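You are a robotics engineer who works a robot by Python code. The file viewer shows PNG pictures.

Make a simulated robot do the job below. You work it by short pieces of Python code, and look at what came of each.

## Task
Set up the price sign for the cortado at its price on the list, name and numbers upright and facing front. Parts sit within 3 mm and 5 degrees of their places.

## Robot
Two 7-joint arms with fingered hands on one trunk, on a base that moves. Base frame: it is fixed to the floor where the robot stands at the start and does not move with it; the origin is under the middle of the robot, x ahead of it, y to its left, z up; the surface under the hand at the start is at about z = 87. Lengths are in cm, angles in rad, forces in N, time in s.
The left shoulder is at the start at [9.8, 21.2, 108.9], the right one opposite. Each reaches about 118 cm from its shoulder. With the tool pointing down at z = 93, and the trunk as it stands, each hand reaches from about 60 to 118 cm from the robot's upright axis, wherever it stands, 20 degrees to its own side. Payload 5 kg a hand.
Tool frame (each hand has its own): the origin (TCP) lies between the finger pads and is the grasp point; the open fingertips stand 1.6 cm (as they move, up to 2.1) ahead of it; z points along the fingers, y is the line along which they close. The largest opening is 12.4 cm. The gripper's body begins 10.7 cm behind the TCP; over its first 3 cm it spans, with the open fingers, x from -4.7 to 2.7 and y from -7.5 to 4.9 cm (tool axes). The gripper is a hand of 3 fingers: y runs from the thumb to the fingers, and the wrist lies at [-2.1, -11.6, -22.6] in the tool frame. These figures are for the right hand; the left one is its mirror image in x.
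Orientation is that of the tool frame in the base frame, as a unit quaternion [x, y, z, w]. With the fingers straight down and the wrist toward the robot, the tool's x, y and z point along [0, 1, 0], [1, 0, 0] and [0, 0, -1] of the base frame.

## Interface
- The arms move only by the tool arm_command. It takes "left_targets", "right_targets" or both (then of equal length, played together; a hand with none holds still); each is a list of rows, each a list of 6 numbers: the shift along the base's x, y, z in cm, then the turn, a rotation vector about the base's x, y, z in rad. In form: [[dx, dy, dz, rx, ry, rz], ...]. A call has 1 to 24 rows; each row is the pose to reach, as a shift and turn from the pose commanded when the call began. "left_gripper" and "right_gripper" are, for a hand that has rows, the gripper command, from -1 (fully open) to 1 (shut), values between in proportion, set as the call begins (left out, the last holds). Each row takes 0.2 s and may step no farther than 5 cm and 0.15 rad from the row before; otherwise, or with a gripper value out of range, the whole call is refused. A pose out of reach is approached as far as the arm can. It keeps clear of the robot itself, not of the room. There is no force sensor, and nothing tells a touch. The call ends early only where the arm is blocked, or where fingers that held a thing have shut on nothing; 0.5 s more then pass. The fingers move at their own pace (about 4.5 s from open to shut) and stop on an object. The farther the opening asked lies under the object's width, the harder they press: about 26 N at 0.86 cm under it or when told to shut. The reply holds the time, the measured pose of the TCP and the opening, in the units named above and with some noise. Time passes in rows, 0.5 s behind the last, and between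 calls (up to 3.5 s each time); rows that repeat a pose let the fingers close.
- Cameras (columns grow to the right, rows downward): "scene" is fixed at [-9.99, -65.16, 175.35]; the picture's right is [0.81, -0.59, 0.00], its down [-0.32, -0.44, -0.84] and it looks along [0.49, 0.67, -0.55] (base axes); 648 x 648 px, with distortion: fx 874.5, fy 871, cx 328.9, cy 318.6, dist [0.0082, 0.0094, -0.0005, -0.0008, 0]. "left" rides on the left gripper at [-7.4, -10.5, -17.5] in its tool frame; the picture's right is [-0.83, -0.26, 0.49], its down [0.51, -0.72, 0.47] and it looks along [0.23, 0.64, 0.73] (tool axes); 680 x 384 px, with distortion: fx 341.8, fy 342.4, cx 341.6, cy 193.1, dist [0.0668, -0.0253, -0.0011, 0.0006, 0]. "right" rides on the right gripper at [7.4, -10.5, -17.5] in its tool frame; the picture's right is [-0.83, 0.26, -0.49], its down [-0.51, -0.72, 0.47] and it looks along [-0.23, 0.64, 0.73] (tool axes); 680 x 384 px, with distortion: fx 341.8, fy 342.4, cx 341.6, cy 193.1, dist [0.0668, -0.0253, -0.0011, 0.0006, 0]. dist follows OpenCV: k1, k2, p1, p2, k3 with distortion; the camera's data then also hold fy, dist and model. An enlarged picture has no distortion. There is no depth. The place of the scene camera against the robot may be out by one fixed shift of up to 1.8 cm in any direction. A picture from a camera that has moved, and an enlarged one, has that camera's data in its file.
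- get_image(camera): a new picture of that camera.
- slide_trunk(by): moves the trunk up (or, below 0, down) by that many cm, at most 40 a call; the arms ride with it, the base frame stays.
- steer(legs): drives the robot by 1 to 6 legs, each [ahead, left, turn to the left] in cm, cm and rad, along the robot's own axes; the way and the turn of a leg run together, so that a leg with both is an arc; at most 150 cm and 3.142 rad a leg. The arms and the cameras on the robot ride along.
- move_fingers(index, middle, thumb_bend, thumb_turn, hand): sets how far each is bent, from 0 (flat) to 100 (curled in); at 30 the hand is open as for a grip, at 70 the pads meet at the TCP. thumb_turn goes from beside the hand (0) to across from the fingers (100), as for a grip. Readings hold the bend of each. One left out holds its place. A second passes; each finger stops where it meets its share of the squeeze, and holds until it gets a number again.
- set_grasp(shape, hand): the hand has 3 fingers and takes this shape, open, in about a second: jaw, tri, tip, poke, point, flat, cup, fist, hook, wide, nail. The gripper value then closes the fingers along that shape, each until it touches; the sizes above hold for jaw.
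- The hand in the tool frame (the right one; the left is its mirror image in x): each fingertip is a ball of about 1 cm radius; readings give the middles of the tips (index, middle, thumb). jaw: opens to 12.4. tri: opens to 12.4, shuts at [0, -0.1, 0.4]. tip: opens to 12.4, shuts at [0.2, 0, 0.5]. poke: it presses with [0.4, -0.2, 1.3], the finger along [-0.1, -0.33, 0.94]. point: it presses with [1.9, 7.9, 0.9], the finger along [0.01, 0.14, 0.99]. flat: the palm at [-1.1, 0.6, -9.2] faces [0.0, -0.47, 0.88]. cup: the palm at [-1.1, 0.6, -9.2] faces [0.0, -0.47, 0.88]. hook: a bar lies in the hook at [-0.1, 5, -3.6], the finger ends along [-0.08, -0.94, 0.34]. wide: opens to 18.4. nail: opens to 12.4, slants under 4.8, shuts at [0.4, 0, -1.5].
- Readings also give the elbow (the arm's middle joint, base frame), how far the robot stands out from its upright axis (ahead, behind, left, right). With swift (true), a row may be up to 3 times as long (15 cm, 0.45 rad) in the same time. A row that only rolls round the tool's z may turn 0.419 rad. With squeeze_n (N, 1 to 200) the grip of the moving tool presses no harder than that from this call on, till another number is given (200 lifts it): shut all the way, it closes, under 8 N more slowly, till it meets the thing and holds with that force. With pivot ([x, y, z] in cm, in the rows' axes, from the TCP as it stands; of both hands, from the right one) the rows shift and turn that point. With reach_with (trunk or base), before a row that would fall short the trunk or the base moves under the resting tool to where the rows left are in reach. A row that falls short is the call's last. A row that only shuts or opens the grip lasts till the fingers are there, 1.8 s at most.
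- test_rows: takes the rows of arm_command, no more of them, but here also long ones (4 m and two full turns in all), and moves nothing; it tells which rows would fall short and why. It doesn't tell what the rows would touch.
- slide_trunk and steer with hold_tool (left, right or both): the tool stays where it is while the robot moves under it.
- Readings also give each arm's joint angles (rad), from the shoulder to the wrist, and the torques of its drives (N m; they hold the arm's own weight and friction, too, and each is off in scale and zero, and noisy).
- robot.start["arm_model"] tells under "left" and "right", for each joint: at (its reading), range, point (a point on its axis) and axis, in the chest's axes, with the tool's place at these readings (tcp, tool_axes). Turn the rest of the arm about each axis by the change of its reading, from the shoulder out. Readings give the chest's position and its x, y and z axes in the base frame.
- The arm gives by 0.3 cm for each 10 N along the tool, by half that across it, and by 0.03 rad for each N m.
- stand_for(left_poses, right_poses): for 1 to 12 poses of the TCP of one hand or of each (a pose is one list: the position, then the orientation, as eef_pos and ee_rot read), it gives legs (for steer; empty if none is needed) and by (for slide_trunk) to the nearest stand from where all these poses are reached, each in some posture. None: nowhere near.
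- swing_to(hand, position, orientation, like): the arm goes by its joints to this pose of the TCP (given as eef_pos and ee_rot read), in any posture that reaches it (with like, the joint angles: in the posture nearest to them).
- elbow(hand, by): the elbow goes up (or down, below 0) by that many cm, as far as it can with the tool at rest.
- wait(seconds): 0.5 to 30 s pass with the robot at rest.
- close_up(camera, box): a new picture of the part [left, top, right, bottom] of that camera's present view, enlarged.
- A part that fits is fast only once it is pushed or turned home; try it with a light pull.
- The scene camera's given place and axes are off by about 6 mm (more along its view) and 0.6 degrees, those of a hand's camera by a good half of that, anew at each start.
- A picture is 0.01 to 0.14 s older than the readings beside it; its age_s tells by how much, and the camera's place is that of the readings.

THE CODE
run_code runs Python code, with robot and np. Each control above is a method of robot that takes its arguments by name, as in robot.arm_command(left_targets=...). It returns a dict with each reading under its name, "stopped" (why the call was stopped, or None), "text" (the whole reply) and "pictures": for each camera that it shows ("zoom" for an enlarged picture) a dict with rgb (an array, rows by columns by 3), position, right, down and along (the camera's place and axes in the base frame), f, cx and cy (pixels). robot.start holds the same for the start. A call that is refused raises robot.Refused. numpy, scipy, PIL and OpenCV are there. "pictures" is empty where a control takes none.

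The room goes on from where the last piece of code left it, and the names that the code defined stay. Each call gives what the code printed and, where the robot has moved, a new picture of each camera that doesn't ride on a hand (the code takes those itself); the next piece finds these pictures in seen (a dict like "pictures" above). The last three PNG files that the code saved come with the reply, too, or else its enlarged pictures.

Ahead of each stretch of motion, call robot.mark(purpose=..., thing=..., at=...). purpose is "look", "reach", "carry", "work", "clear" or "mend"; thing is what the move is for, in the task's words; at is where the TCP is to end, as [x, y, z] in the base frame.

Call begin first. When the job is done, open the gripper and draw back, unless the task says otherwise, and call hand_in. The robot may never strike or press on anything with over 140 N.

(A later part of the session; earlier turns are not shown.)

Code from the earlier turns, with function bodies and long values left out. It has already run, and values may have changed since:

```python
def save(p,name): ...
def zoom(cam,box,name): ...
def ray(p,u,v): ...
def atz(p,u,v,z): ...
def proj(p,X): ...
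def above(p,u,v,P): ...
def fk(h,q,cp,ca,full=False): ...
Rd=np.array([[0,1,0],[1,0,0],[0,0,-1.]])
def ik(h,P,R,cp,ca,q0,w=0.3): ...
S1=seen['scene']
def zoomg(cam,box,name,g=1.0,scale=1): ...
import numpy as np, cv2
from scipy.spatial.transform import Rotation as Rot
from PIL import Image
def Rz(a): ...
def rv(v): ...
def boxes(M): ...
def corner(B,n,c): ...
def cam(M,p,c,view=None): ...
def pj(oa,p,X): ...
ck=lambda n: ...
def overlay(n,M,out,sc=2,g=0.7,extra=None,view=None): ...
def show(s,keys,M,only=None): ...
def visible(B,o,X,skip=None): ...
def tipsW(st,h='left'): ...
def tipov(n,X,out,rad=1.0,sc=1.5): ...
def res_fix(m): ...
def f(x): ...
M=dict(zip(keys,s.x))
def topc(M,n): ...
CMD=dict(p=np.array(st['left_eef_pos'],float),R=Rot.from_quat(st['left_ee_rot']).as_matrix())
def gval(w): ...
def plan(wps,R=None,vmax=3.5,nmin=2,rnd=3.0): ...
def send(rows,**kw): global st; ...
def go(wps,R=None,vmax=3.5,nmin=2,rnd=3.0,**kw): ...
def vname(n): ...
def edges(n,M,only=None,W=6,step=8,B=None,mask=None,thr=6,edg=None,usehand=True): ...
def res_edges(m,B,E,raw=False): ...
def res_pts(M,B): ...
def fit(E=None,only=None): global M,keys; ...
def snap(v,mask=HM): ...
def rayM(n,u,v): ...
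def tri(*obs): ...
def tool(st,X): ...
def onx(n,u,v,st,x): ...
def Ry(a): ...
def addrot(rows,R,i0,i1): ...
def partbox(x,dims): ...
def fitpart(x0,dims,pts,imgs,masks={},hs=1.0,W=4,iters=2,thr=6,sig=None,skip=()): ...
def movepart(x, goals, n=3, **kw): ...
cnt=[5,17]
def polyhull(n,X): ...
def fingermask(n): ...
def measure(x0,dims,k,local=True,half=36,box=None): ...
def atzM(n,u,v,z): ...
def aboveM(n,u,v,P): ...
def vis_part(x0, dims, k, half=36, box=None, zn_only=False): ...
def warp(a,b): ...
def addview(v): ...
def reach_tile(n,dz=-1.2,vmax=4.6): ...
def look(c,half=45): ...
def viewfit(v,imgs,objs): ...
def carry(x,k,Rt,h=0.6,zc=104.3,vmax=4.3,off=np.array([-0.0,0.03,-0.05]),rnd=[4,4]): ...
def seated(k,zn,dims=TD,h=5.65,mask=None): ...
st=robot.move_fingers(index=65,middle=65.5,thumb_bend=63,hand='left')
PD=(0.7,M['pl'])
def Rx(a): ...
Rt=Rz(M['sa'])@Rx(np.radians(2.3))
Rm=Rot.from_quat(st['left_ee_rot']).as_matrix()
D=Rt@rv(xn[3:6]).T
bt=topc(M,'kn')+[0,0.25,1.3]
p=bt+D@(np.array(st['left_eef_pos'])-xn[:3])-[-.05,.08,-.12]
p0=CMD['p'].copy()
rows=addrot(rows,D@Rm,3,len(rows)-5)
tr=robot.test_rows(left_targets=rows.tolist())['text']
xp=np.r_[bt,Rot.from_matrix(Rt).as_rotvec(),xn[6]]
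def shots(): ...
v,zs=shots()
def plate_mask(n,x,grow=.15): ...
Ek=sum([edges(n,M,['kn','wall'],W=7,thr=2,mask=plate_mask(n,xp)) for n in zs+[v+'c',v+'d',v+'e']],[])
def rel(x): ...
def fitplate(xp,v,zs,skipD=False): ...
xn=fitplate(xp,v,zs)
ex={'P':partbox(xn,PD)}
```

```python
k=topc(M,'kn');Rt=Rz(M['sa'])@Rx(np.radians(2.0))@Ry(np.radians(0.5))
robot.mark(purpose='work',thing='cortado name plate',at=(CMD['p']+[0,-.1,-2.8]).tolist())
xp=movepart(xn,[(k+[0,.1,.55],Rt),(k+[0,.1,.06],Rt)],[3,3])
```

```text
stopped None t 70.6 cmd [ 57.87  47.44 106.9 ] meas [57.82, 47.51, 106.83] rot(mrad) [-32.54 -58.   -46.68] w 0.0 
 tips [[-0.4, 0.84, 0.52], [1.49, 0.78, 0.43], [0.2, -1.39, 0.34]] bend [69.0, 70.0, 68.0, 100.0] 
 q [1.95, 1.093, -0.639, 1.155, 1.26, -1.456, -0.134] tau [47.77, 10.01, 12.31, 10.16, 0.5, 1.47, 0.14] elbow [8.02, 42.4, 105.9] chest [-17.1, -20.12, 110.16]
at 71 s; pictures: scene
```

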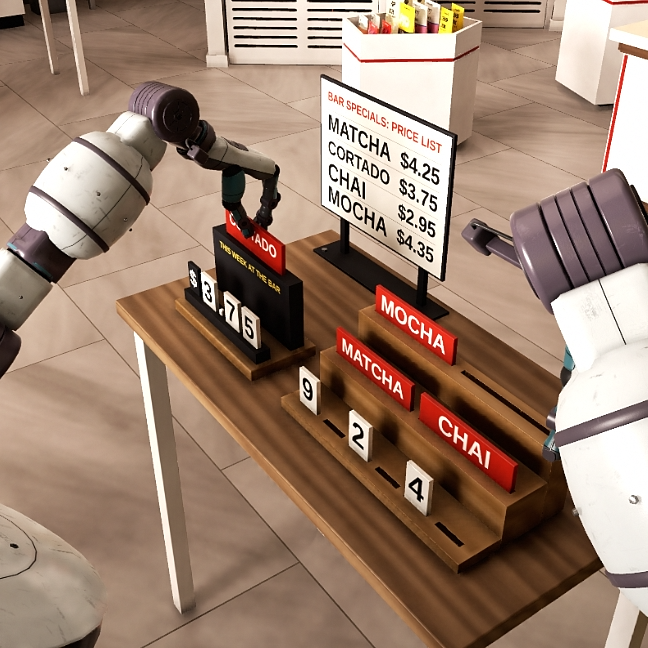

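```python
v,zs=shots();xn2=fitplate(xp,v,zs,skipD=True)
ex={'P':partbox(xn2,PD)};overlay(zs[0],M,'o1.png',sc=1.5,extra=ex,g=.5)
Image.fromarray(np.hstack([warp(zs[1],zs[1]),warp(zs[2],zs[2])])).save('o2.png');Image.fromarray(np.hstack([warp(v+'e',v+'e'),warp(v+'d',v+'d')])).save('o3.png')
```

```text
l24 view corr [0.05 0.1  0.02] [-3.    2.87 -3.24]
part bottom [ 57.63  47.8  101.96] rot deg [ 1.79  0.14 -0.78] h 5.70 sd [0.01 0.01 0.02] [0.11 0.22 0.05]
[('z42', 'BLTBRT', 53, 0.015), ('z42', 'FLTFLD', 7, -0.008), ('z42', 'FRTFRD', 31, 0.0), ('z42', 'BRTBRD', 32, -0.007), ('z43', 'BLTBRT', 68, 0.018), ('z43', 'FLTFLD', 11, 0.005), ('z44', 'BLTBRT', 71, 0.009), ('z44', 'FRTFRD', 54, 0.022), ('z44', 'BRTBRD', 55, -0.008), ('l24c', 'BLTBRT', 42, -0.036), ('l24c', 'FLTBLT', 3, -0.0), ('l24c', 'FRTBRT', 3, 0.009), ('l24c', 'FLTFLD', 19, 0.0), ('l24c', 'FRTFRD', 16, 0.004), ('l24d', 'BLTBRT', 77, -0.039), ('l24d', 'FRTBRT', 7, 0.004), ('l24d', 'FRTFRD', 38, 0.008), ('l24e', 'BLTBRT', 17, 0.004), ('l24e', 'FLTBLT', 9, -0.011), ('l24e', 'FLTFLD', 53, -0.004)]
R corner vs slot end [-0.015, 0.078, -0.211]
L corner vs slot end [-0.027, 0.069, 0.348]
at 71 s; pictures: o1.png, o2.png, o3.png
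```

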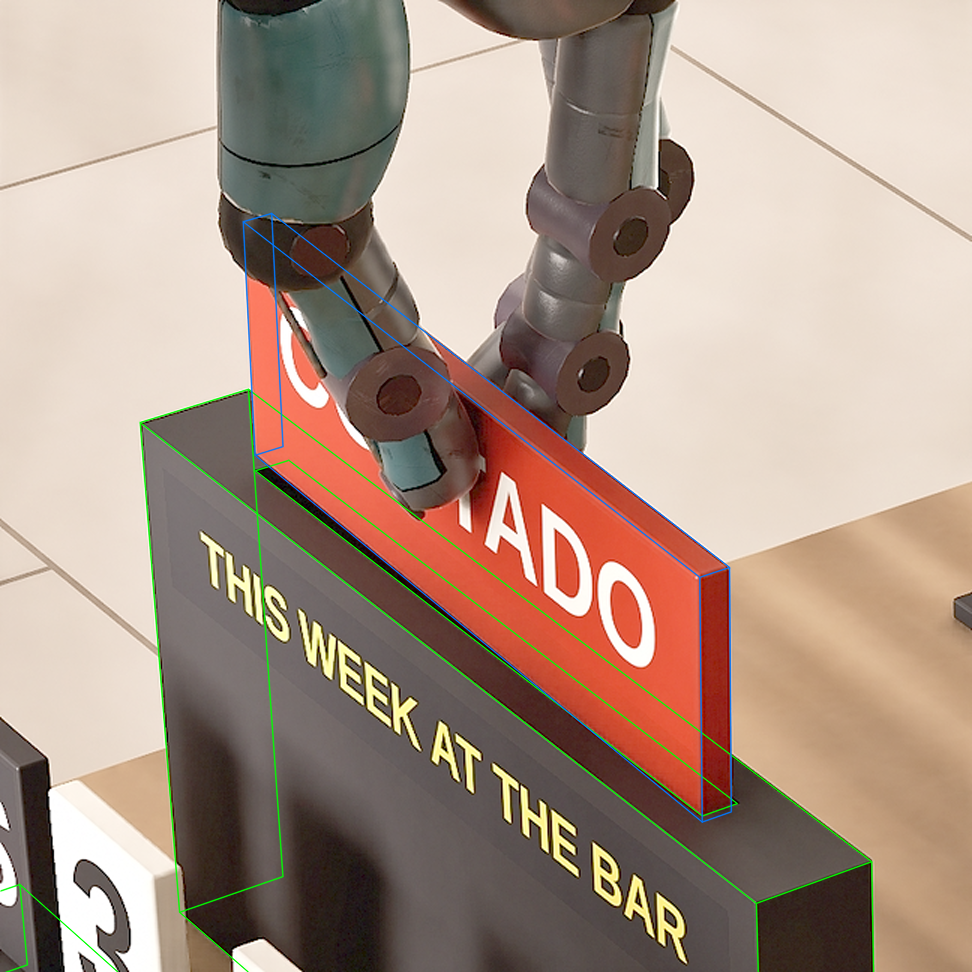

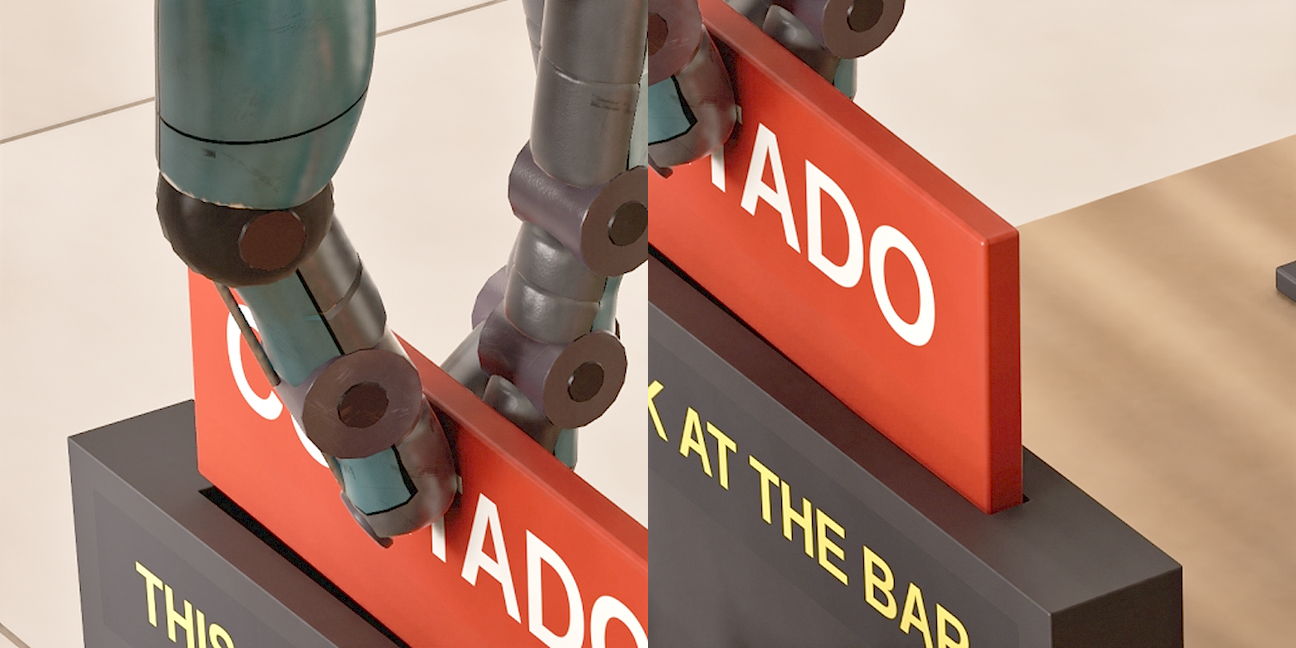

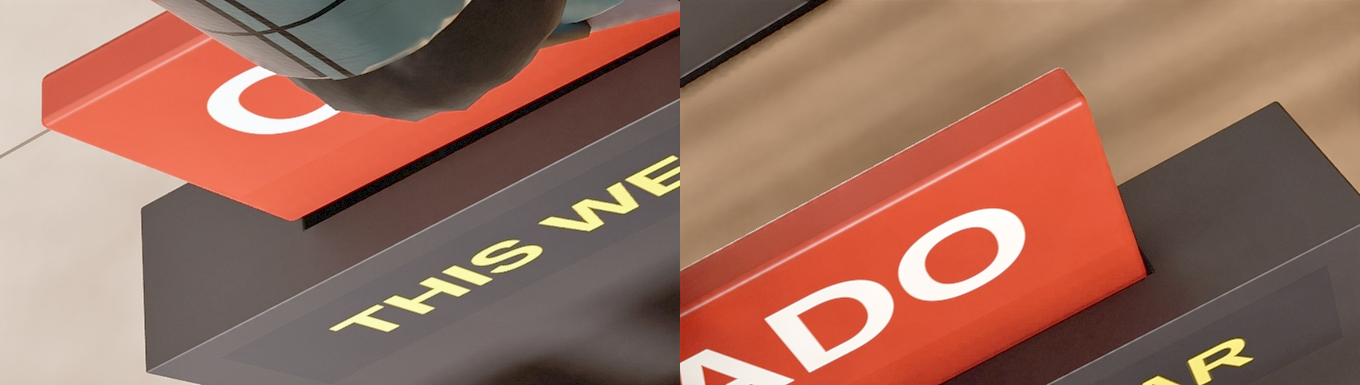

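```python
R0_=Rz(M['sa'])@Ry(np.radians(0.2))
xp=movepart(xn2,[(k+[-.01,-.02,-.08],Rz(M['sa'])@Rx(np.radians(1.3))@Ry(np.radians(0.2))),(k+[-.01,-.02,-.45],R0_),(k+[0,0,-1.05],R0_)],[2,2,2])
v,zs=shots();xn3=fitplate(xp,v,zs,skipD=True)
ex={'P':partbox(xn3,PD)};overlay(zs[0],M,'o1.png',sc=1.5,extra=ex,g=.5)
Image.fromarray(np.hstack([warp(zs[1],zs[1]),warp(zs[2],zs[2])])).save('o2.png');Image.fromarray(np.hstack([warp(v+'e',v+'e'),warp(v+'d',v+'d')])).save('o3.png')
```

```text
stopped None t 72.3 cmd [ 57.9   47.52 105.79] meas [57.87, 47.68, 105.77] rot(mrad) [-60.82 -52.33 -46.68] w 0.0 
 tips [[-0.4, 0.84, 0.52], [1.49, 0.78, 0.43], [0.17, -1.38, 0.47]] bend [69.0, 70.0, 68.0, 100.0] 
 q [1.944, 1.101, -0.658, 1.141, 1.297, -1.436, -0.134] tau [46.87, 11.39, 12.72, 9.25, 0.19, 1.45, 0.08] elbow [7.52, 42.73, 105.71] chest [-17.09, -20.09, 110.12]
l25 view corr [-0.01  0.09 -0.03] [-2.48  4.05 -1.16]
part bottom [ 57.66  47.79 100.75] rot deg [-0.52  0.25 -0.82] h 5.70 sd [0.02 0.01 0.02] [0.11 0.25 0.05]
[('z45', 'BLTBRT', 49, 0.008), ('z45', 'FLTFLD', 5, -0.0), ('z45', 'FRTFRD', 28, 0.0), ('z45', 'BRTBRD', 28, -0.007), ('z46', 'BLTBRT', 63, 0.018), ('z46', 'FLTFLD', 5, 0.005), ('z47', 'BLTBRT', 84, 0.009), ('z47', 'FRTFRD', 47, 0.017), ('z47', 'BRTBRD', 47, -0.004), ('l25c', 'BLTBRT', 44, -0.022), ('l25c', 'FLTBLT', 3, -0.0), ('l25c', 'FRTBRT', 3, 0.009), ('l25c', 'FLTFLD', 17, -0.011), ('l25c', 'FRTFRD', 14, 0.004), ('l25d', 'BLTBRT', 77, -0.034), ('l25d', 'FRTBRT', 7, 0.004), ('l25d', 'FRTFRD', 33, 0.01), ('l25e', 'BLTBRT', 18, 0.004), ('l25e', 'FLTBLT', 9, -0.011), ('l25e', 'FLTFLD', 46, -0.011)]
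R corner vs slot end [0.015, 0.067, -1.057]
L corner vs slot end [0.014, 0.066, -1.221]
at 72 s; pictures: scene, o1.png, o2.png, o3.png
```

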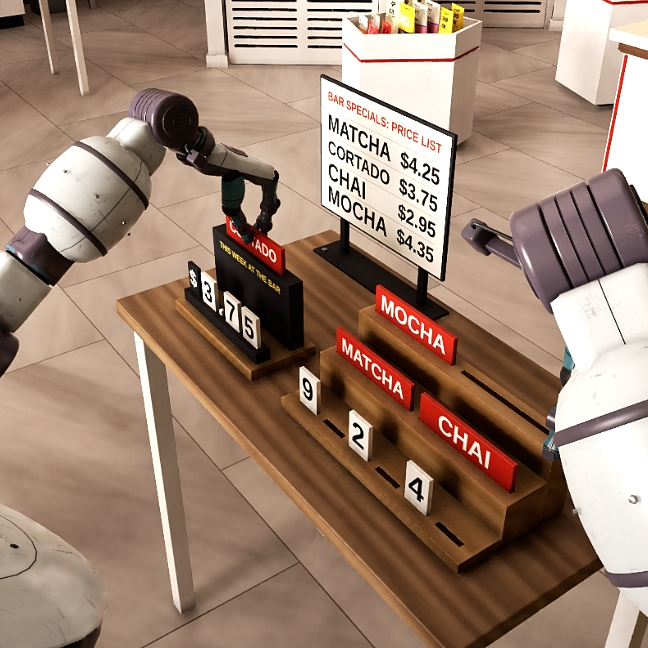

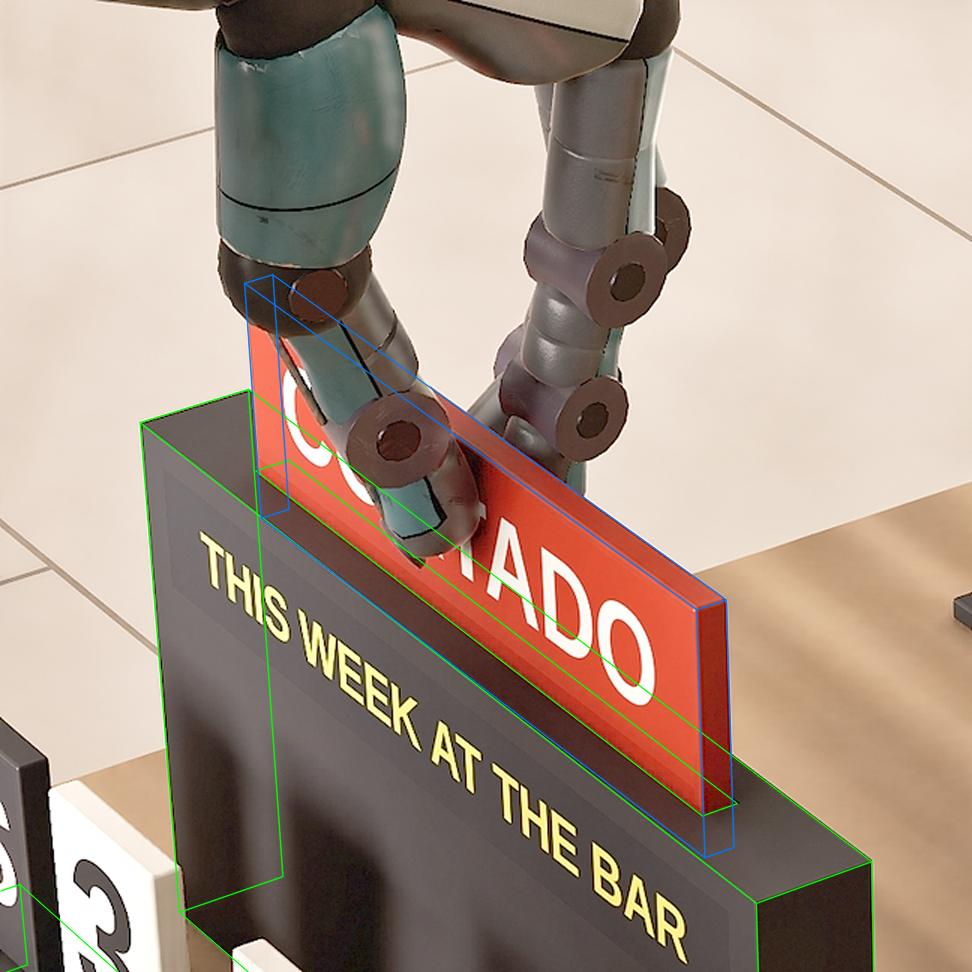

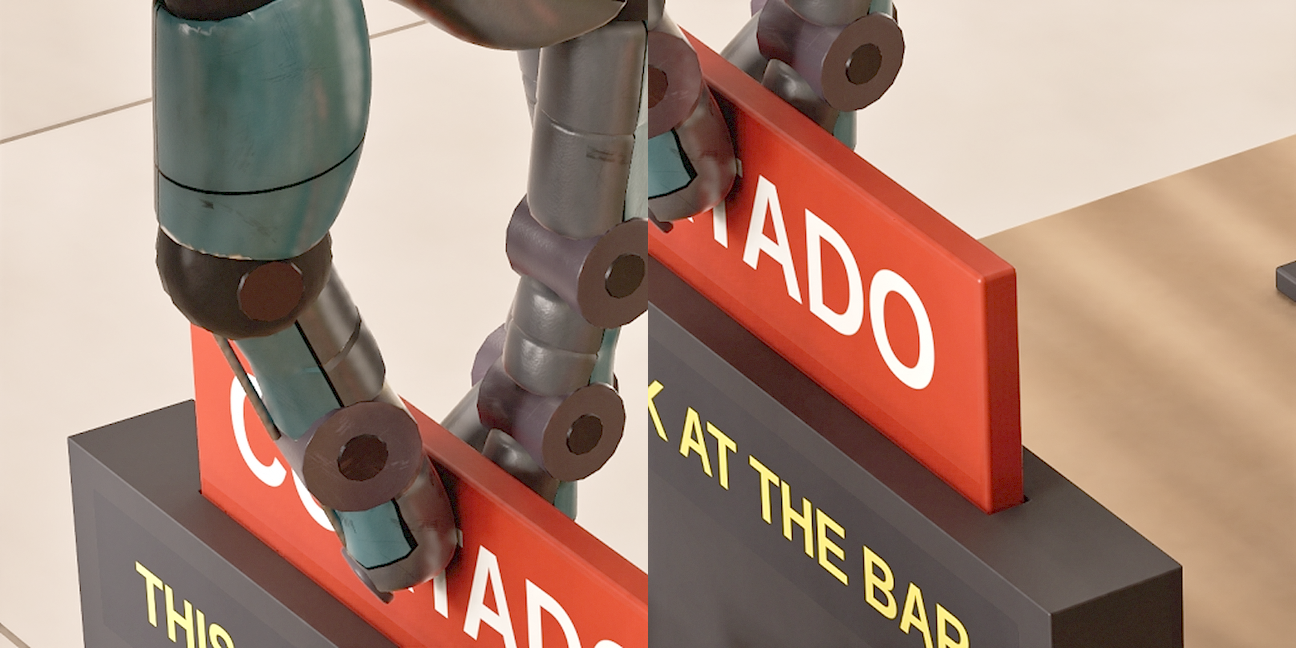

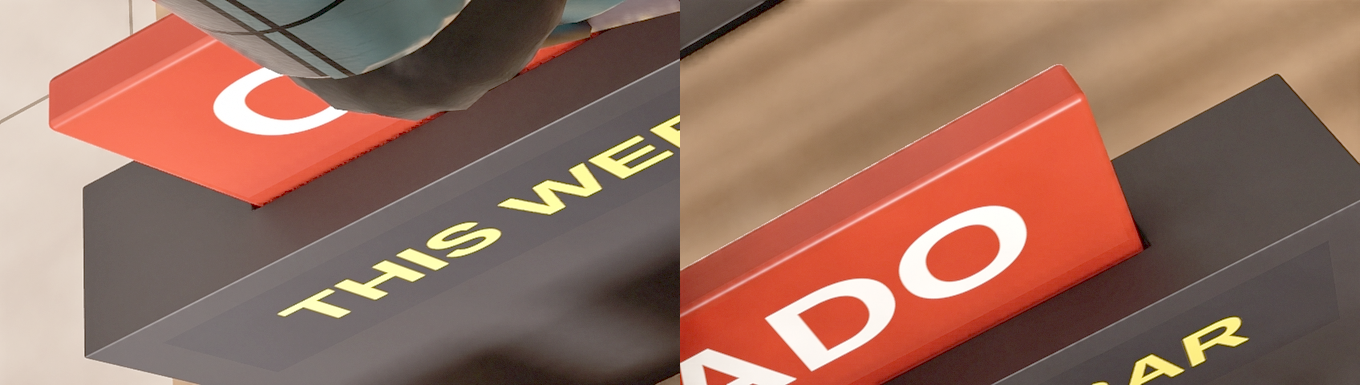

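```python
go([CMD['p']+[0,-.1,-0.85]],Rx(np.radians(.5))@CMD['R'],nmin=4)
xp=np.r_[k+[0,0,-1.72],0,0,M['sa'],5.7]
v,zs=shots();xn4=fitplate(xp,v,zs,skipD=True)
ex={'P':partbox(xn4,PD)};overlay(zs[0],M,'o1.png',sc=1.5,extra=ex,g=.5)
Image.fromarray(np.hstack([warp(zs[1],zs[1]),warp(zs[2],zs[2])])).save('o2.png');Image.fromarray(np.hstack([warp(v+'e',v+'e'),warp(v+'d',v+'d')])).save('o3.png')
```

```text
stopped None t 73.3 cmd [ 57.9   47.42 104.94] meas [57.93, 47.43, 105.5] rot(mrad) [-52.33 -63.65 -46.67] w 0.0 
 tips [[-0.4, 0.84, 0.52], [1.49, 0.78, 0.43], [0.19, -1.45, 0.49]] bend [69.0, 70.0, 68.0, 100.0] 
 q [1.929, 1.108, -0.654, 1.157, 1.297, -1.422, -0.129] tau [40.8, 8.11, 9.91, 8.28, 0.6, 0.79, 0.14] elbow [7.65, 43.04, 105.72] chest [-17.16, -20.15, 110.13]
l26 view corr [0.11 0.21 0.1 ] [-8.    4.96 -3.18]
part bottom [ 57.62  47.69 100.54] rot deg [-0.26  0.06 -0.9 ] h 5.70 sd [0.02 0.01 0.02] [0.11 0.27 0.05]
[('z48', 'BLTBRT', 49, 0.015), ('z48', 'FLTFLD', 4, 0.038), ('z48', 'FRTFRD', 27, -0.008), ('z48', 'BRTBRD', 25, -0.001), ('z49', 'BLTBRT', 63, 0.018), ('z49', 'FLTFLD', 5, 0.015), ('z50', 'BLTBRT', 85, 0.015), ('z50', 'FRTFRD', 46, 0.012), ('z50', 'BRTBRD', 44, -0.001), ('l26c', 'BLTBRT', 41, -0.054), ('l26c', 'FLTBLT', 3, -0.001), ('l26c', 'FRTBRT', 3, 0.008), ('l26c', 'FLTFLD', 16, -0.01), ('l26c', 'FRTFRD', 13, 0.01), ('l26d', 'BLTBRT', 76, -0.051), ('l26d', 'FRTBRT', 7, 0.003), ('l26d', 'FRTFRD', 31, 0.016), ('l26e', 'BLTBRT', 17, 0.003), ('l26e', 'FLTBLT', 9, -0.008), ('l26e', 'FLTFLD', 43, -0.011)]
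R corner vs slot end [-0.036, -0.031, -1.31]
L corner vs slot end [-0.011, -0.031, -1.393]
at 73 s; pictures: scene, o1.png, o2.png, o3.png
```

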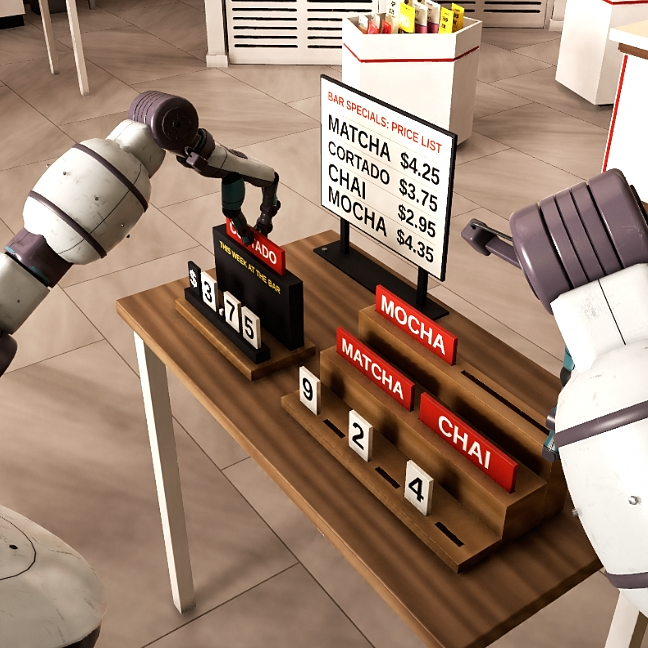

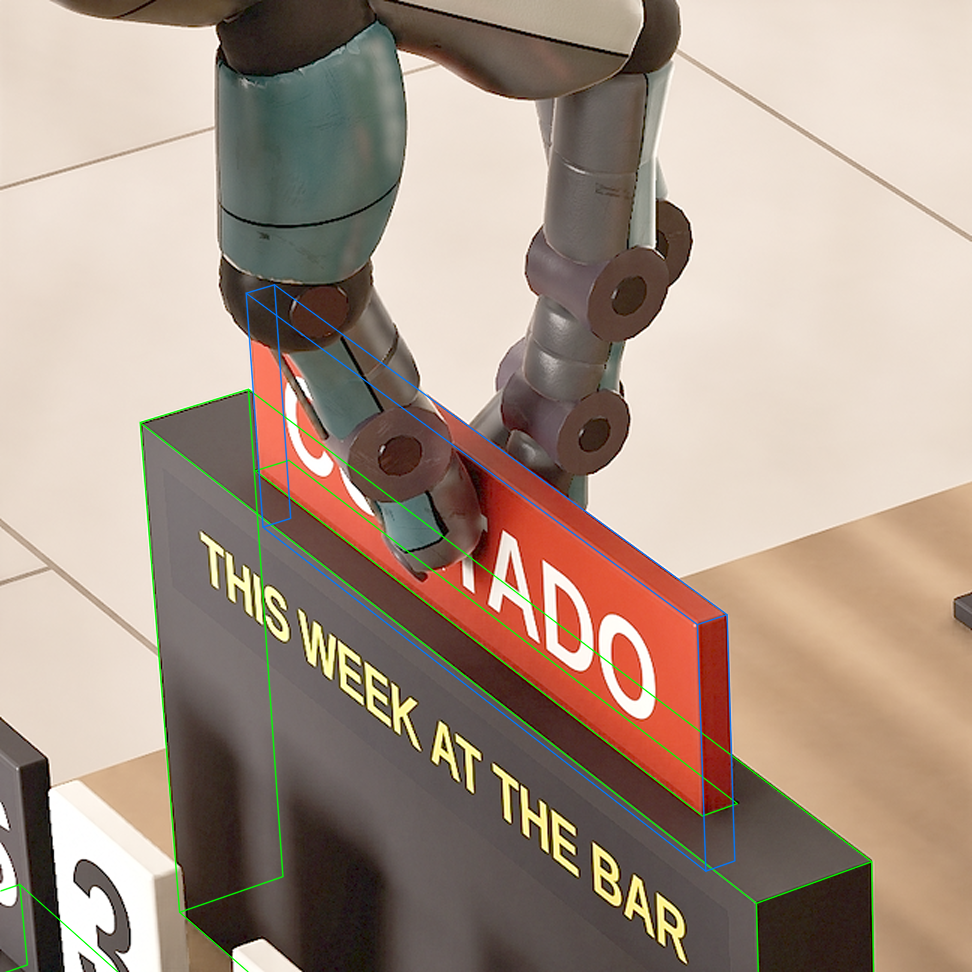

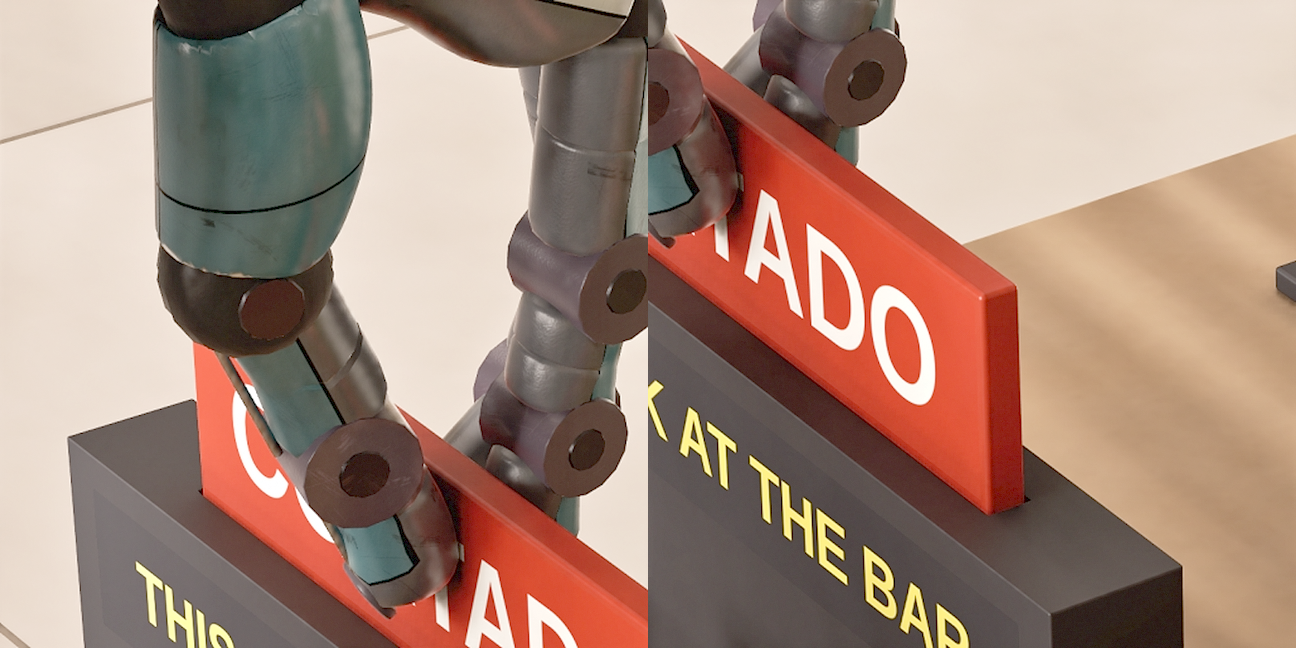

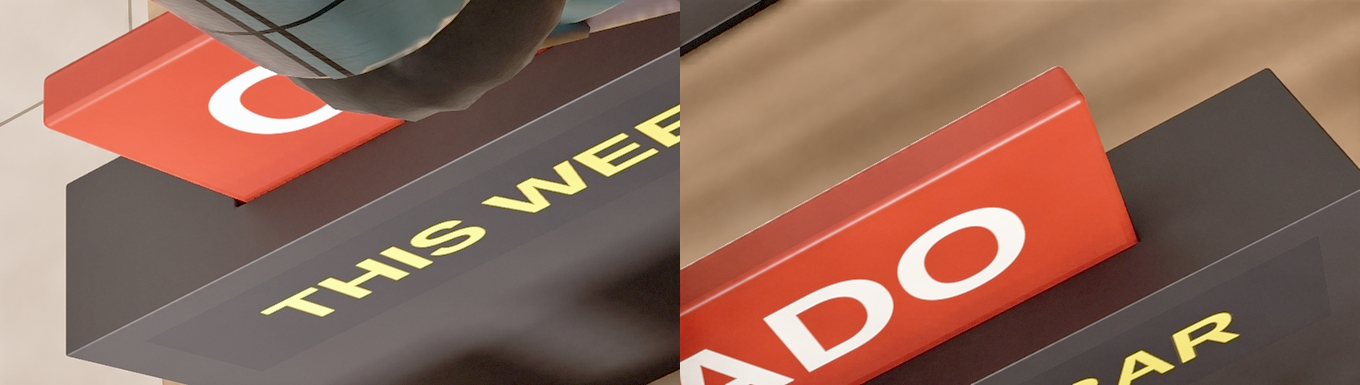

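```python
end=np.array([48.0,44.0,122.0])
robot.mark(purpose='clear',thing='cortado name plate',at=end.tolist())
send([[0,0,.25,0,0,0],[0,0,.5,0,0,0]],left_gripper=-1)
assert st['left_gripper_width']>1.2
rows=plan([CMD['p']+[0,0,8],end],None,vmax=3.6,rnd=4);rows=addrot(rows,Rd,2,len(rows));send(rows)
```

```text
stopped None t 74.1 cmd [ 57.9   47.42 105.44] meas [57.97, 47.34, 105.43] rot(mrad) [-52.33 -60.82 -46.68] w 0.43 
 tips [[-0.41, 1.14, 0.59], [1.51, 0.99, 0.52], [0.18, -1.65, 0.41]] bend [67.0, 69.0, 67.0, 100.0] 
 q [1.929, 1.108, -0.654, 1.159, 1.295, -1.424, -0.127] tau [45.87, 10.84, 12.37, 9.13, 0.5, 1.39, 0.2] elbow [7.56, 42.93, 105.56] chest [-17.1, -20.13, 110.12]
Traceback (most recent call last):
  File "code53", line 5, in <module>
    assert st['left_gripper_width']>1.2
           ^^^^^^^^^^^^^^^^^^^^^^^^^^^^
AssertionError
at 74 s; pictures: scene
```

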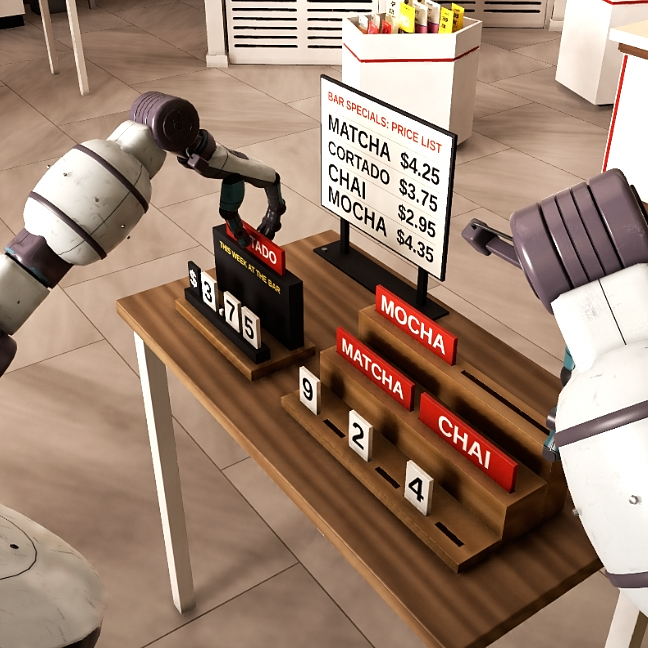

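```python
zoomg('scene',[160,200,330,385],'z60',.7,1.4);zoomg('scene',[175,255,283,363],'z61',.55);zoomg('scene',[205,195,313,303],'z62',.55)
for kk in('k1','k2','k3'):
    x=seated(kk,'z61');print('   offset',x[:3]-topc(M,kk))
x=seated('kn','z62',dims=PD,h=4.35);print('   offset',x[:3]-topc(M,'kn'))
SF=robot.get_image(camera='scene')['pictures']['scene']
Image.fromarray(np.hstack([warp('z61','z61'),warp('z62','z62')])).save('o2.png')
zoomg('scene',[160,200,330,385],'z60',.7,1.4)
Image.fromarray(np.clip(np.abs(SF['rgb'].astype(int)-S1['rgb'].astype(int))*2,0,255).astype(np.uint8)).save('diff.png')
```

```text
part bottom [51.01 52.6  91.26] rot deg [-0.16  0.72 -0.42] h 5.72 sd [0.03 0.04 0.03] [0.33 0.35 0.33]
[('z61', 'FLTFRT', 20, 0.042), ('z61', 'BLTBRT', 20, -0.006), ('z61', 'FLTBLT', 4, -0.002), ('z61', 'FRTBRT', 4, -0.004), ('z61', 'FLDFRD', 20, -0.03), ('z61', 'FRDBRD', 4, -0.001), ('z61', 'FLTFLD', 33, 0.0), ('z61', 'FRTFRD', 33, 0.015), ('z61', 'BRTBRD', 33, -0.007)]
k1 top [51.09 52.62 96.98]
   offset [-0.   -0.03 -0.05]
part bottom [50.89 44.61 91.25] rot deg [-0.64  0.98 -0.73] h 5.73 sd [0.03 0.04 0.03] [0.33 0.34 0.32]
[('z61', 'FLTFRT', 21, 0.028), ('z61', 'BLTBRT', 21, -0.007), ('z61', 'FLTBLT', 4, -0.003), ('z61', 'FRTBRT', 4, 0.002), ('z61', 'FLDFRD', 21, -0.036), ('z61', 'FRDBRD', 4, -0.001), ('z61', 'FLTFLD', 34, 0.003), ('z61', 'FRTFRD', 34, 0.021), ('z61', 'BRTBRD', 34, -0.007)]
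k2 top [50.98 44.68 96.99]
   offset [-0.02 -0.03 -0.05]
part bottom [50.84 38.82 91.28] rot deg [-0.19  0.66 -0.63] h 5.71 sd [0.03 0.04 0.03] [0.37 0.39 0.32]
[('z61', 'FLTFRT', 23, 0.036), ('z61', 'BLTBRT', 23, -0.005), ('z61', 'FLTBLT', 4, -0.004), ('z61', 'FRTBRT', 4, -0.007), ('z61', 'FLDFRD', 23, -0.075), ('z61', 'FRDBRD', 4, -0.0), ('z61', 'FLTFLD', 34, 0.001), ('z61', 'FRTFRD', 34, 0.0), ('z61', 'BRTBRD', 34, 0.004)]
k3 top [50.9  38.84 96.98]
   offset [ 0.02 -0.03 -0.03]
part bottom [ 57.63  47.7  101.83] rot deg [-0.46  0.62 -1.05] h 4.41 sd [0.03 0.04 0.03] [0.1  0.45 0.12]
[('z62', 'FLTFRT', 73, 0.049), ('z62', 'BLTBRT', 77, -0.006), ('z62', 'FLTBLT', 2, -0.027), ('z62', 'FRTBRT', 4, 0.001), ('z62', 'FLDFRD', 78, -0.01), ('z62', 'FRDBRD', 4, -0.004), ('z62', 'FLTFLD', 15, -0.052), ('z62', 'FRTFRD', 28, 0.007), ('z62', 'BRTBRD', 28, -0.006)]
kn top [ 57.68  47.73 106.24]
   offset [-0.02 -0.03 -0.06]
at 76 s; pictures: o2.png, z60.png, diff.png
```

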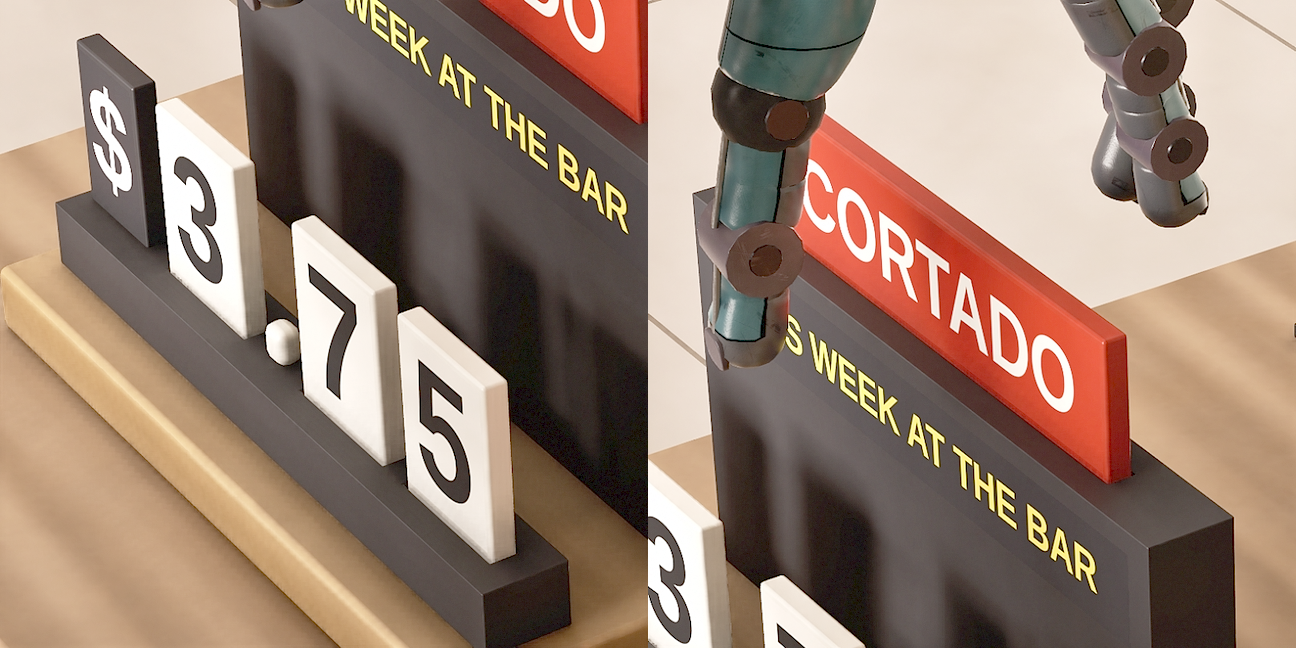

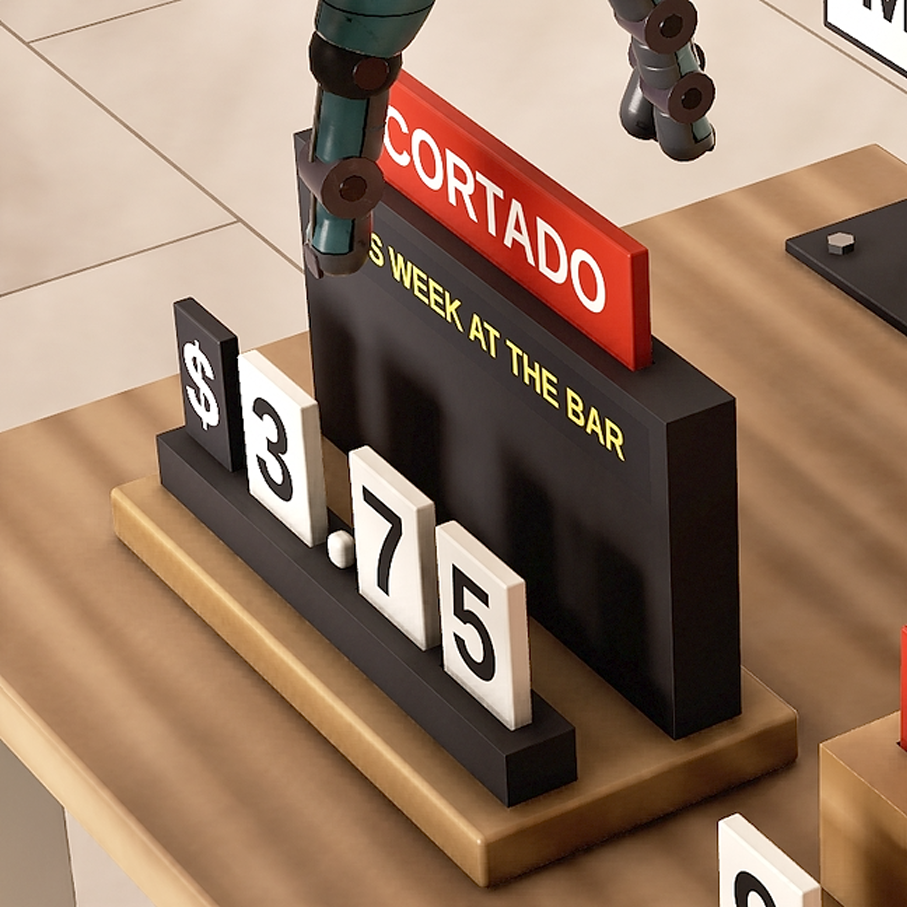

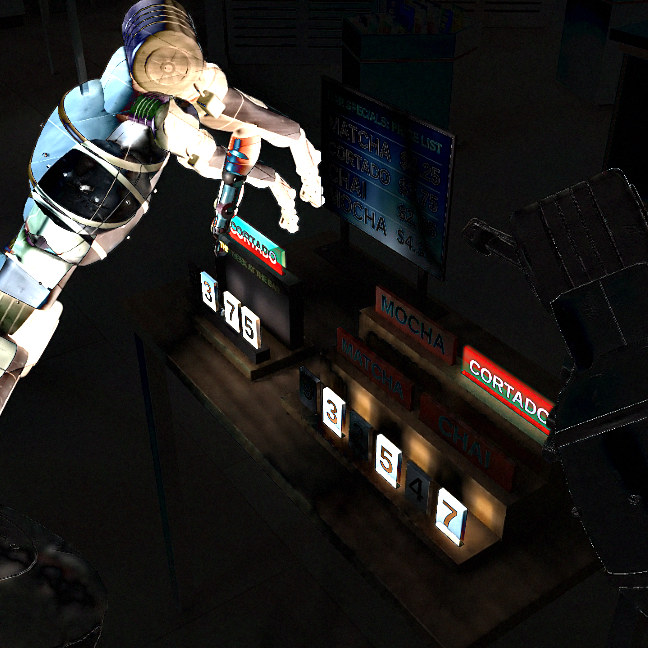

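```python
rows=plan([CMD['p']+[0,0,8],end],None,vmax=3.6,rnd=4);rows=addrot(rows,Rd,2,len(rows));send(rows)
zoomg('scene',[205,195,313,303],'z62',.55);zoomg('scene',[175,255,283,363],'z61',.55)
for kk in('k1','k2','k3'): x=seated(kk,'z61')
x=seated('kn','z62',dims=PD,h=4.35);print('   offset',x[:3]-topc(M,'kn'))
zoomg('scene',[160,200,330,385],'z60',.7,1.4)
save(robot.get_image(camera='left')['pictures']['left'],'LF.png')
```

```text
stopped None t 78.1 cmd [ 48.  44. 122.] meas [48.03, 43.99, 121.8] rot(mrad) [-1.41  1.41 -2.83] w 11.85 
 tips [[-0.76, 7.14, 0.39], [1.62, 7.19, 0.49], [-0.05, -7.19, 0.22]] bend [30.0, 30.0, 34.0, 97.0] 
 q [2.19, 1.126, -0.654, 1.306, 1.232, -1.789, 0.012] tau [42.55, 1.44, 10.67, 8.1, 0.2, 1.23, 0.19] elbow [6.9, 43.3, 111.55] chest [-17.12, -20.18, 110.09]
part bottom [51.02 52.61 91.27] rot deg [ 0.03  0.64 -0.38] h 5.72 sd [0.03 0.04 0.03] [0.32 0.36 0.33]
[('z61', 'FLTFRT', 20, 0.048), ('z61', 'BLTBRT', 20, -0.006), ('z61', 'FLTBLT', 4, -0.001), ('z61', 'FRTBRT', 4, -0.002), ('z61', 'FLDFRD', 20, -0.038), ('z61', 'FRDBRD', 4, -0.001), ('z61', 'FLTFLD', 33, 0.0), ('z61', 'FRTFRD', 33, 0.015), ('z61', 'BRTBRD', 33, -0.014)]
k1 top [51.08 52.6  96.99]
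part bottom [50.9  44.62 91.27] rot deg [-0.22  0.73 -0.7 ] h 5.73 sd [0.03 0.04 0.03] [0.34 0.36 0.33]
[('z61', 'FLTFRT', 21, 0.035), ('z61', 'BLTBRT', 21, -0.007), ('z61', 'FLTBLT', 4, -0.004), ('z61', 'FRTBRT', 4, 0.003), ('z61', 'FLDFRD', 21, -0.055), ('z61', 'FRDBRD', 4, -0.001), ('z61', 'FLTFLD', 34, -0.002), ('z61', 'FRTFRD', 34, 0.022), ('z61', 'BRTBRD', 34, -0.013)]
k2 top [50.97 44.64 97.  ]
part bottom [50.84 38.83 91.28] rot deg [-0.03  0.6  -0.57] h 5.71 sd [0.03 0.04 0.03] [0.36 0.38 0.32]
[('z61', 'FLTFRT', 23, 0.033), ('z61', 'BLTBRT', 23, -0.007), ('z61', 'FLTBLT', 4, -0.002), ('z61', 'FRTBRT', 4, -0.008), ('z61', 'FLDFRD', 23, -0.075), ('z61', 'FRDBRD', 4, 0.002), ('z61', 'FLTFLD', 34, 0.001), ('z61', 'FRTFRD', 34, 0.007), ('z61', 'BRTBRD', 34, 0.0)]
k3 top [50.9  38.83 96.99]
part bottom [ 57.61  47.71 101.85] rot deg [-0.28  0.5  -1.  ] h 4.42 sd [0.03 0.04 0.03] [0.08 0.39 0.08]
[('z62', 'FLTFRT', 82, 0.042), ('z62', 'BLTBRT', 82, -0.007), ('z62', 'FLTBLT', 4, -0.005), ('z62', 'FRTBRT', 4, 0.0), ('z62', 'FLDFRD', 82, -0.007), ('z62', 'FRDBRD', 4, 0.0), ('z62', 'FLTFLD', 27, 0.0), ('z62', 'FRTFRD', 28, -0.007), ('z62', 'BRTBRD', 28, 0.003)]
kn top [ 57.65  47.73 106.27]
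   offset [-0.03 -0.01 -0.04]
at 78 s; pictures: scene, z61.png, z60.png, LF.png
```

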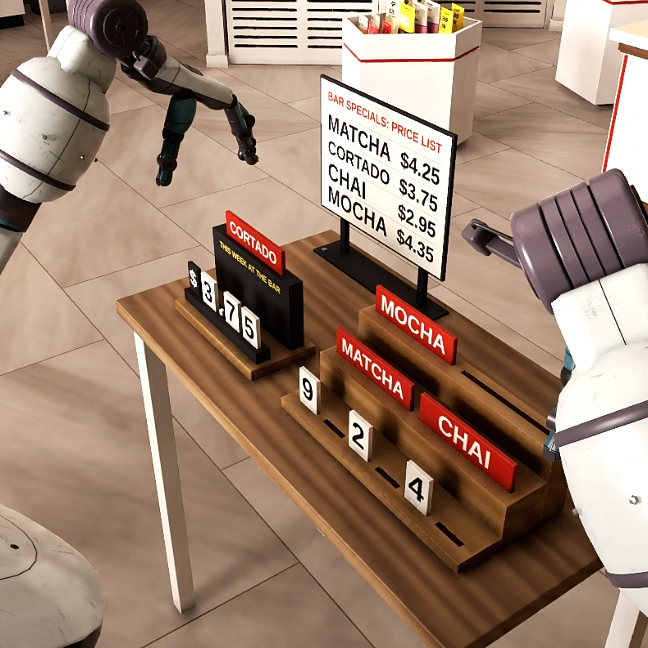

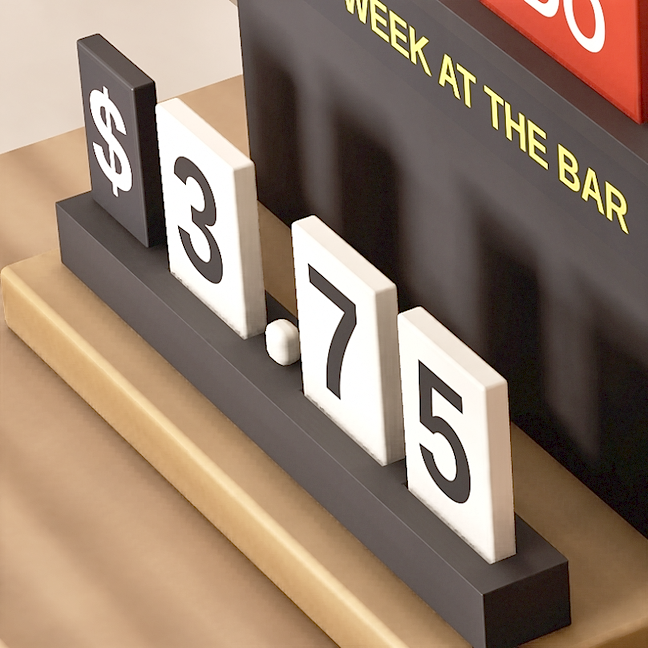

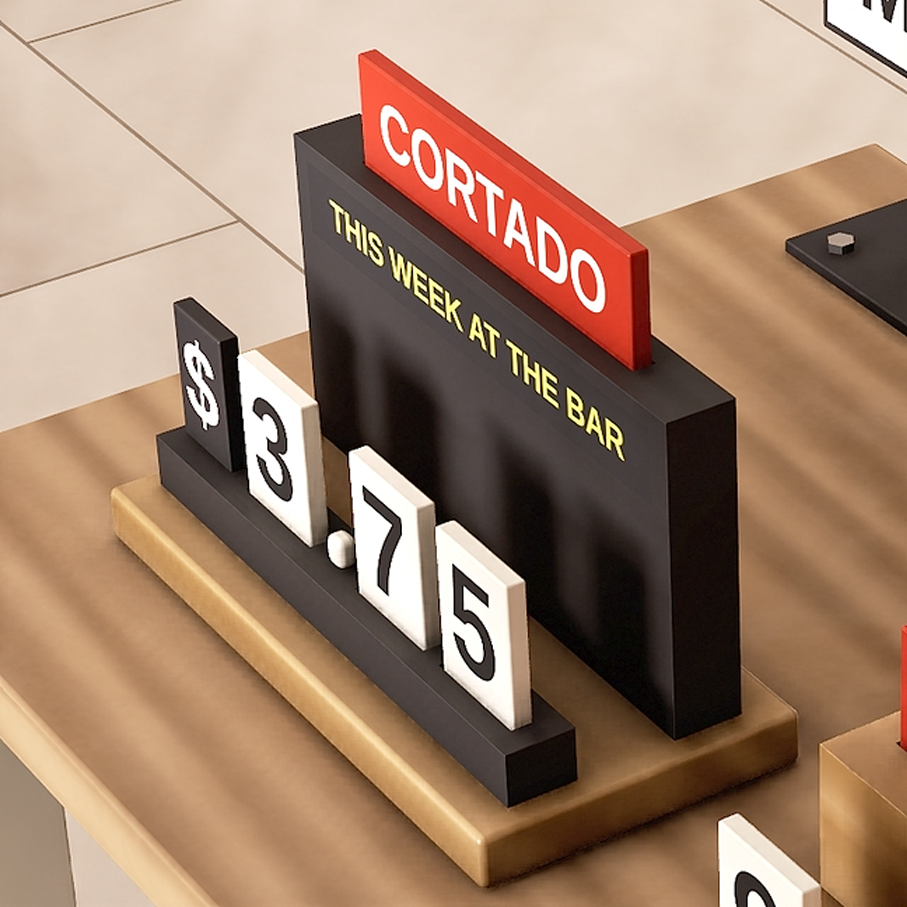

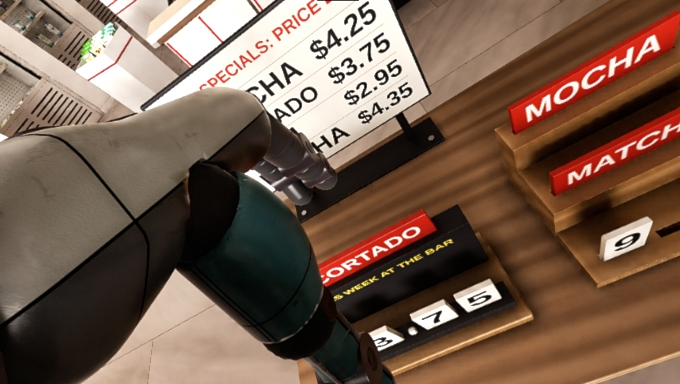

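Request:
hand_in()

```text
Handed in.
```

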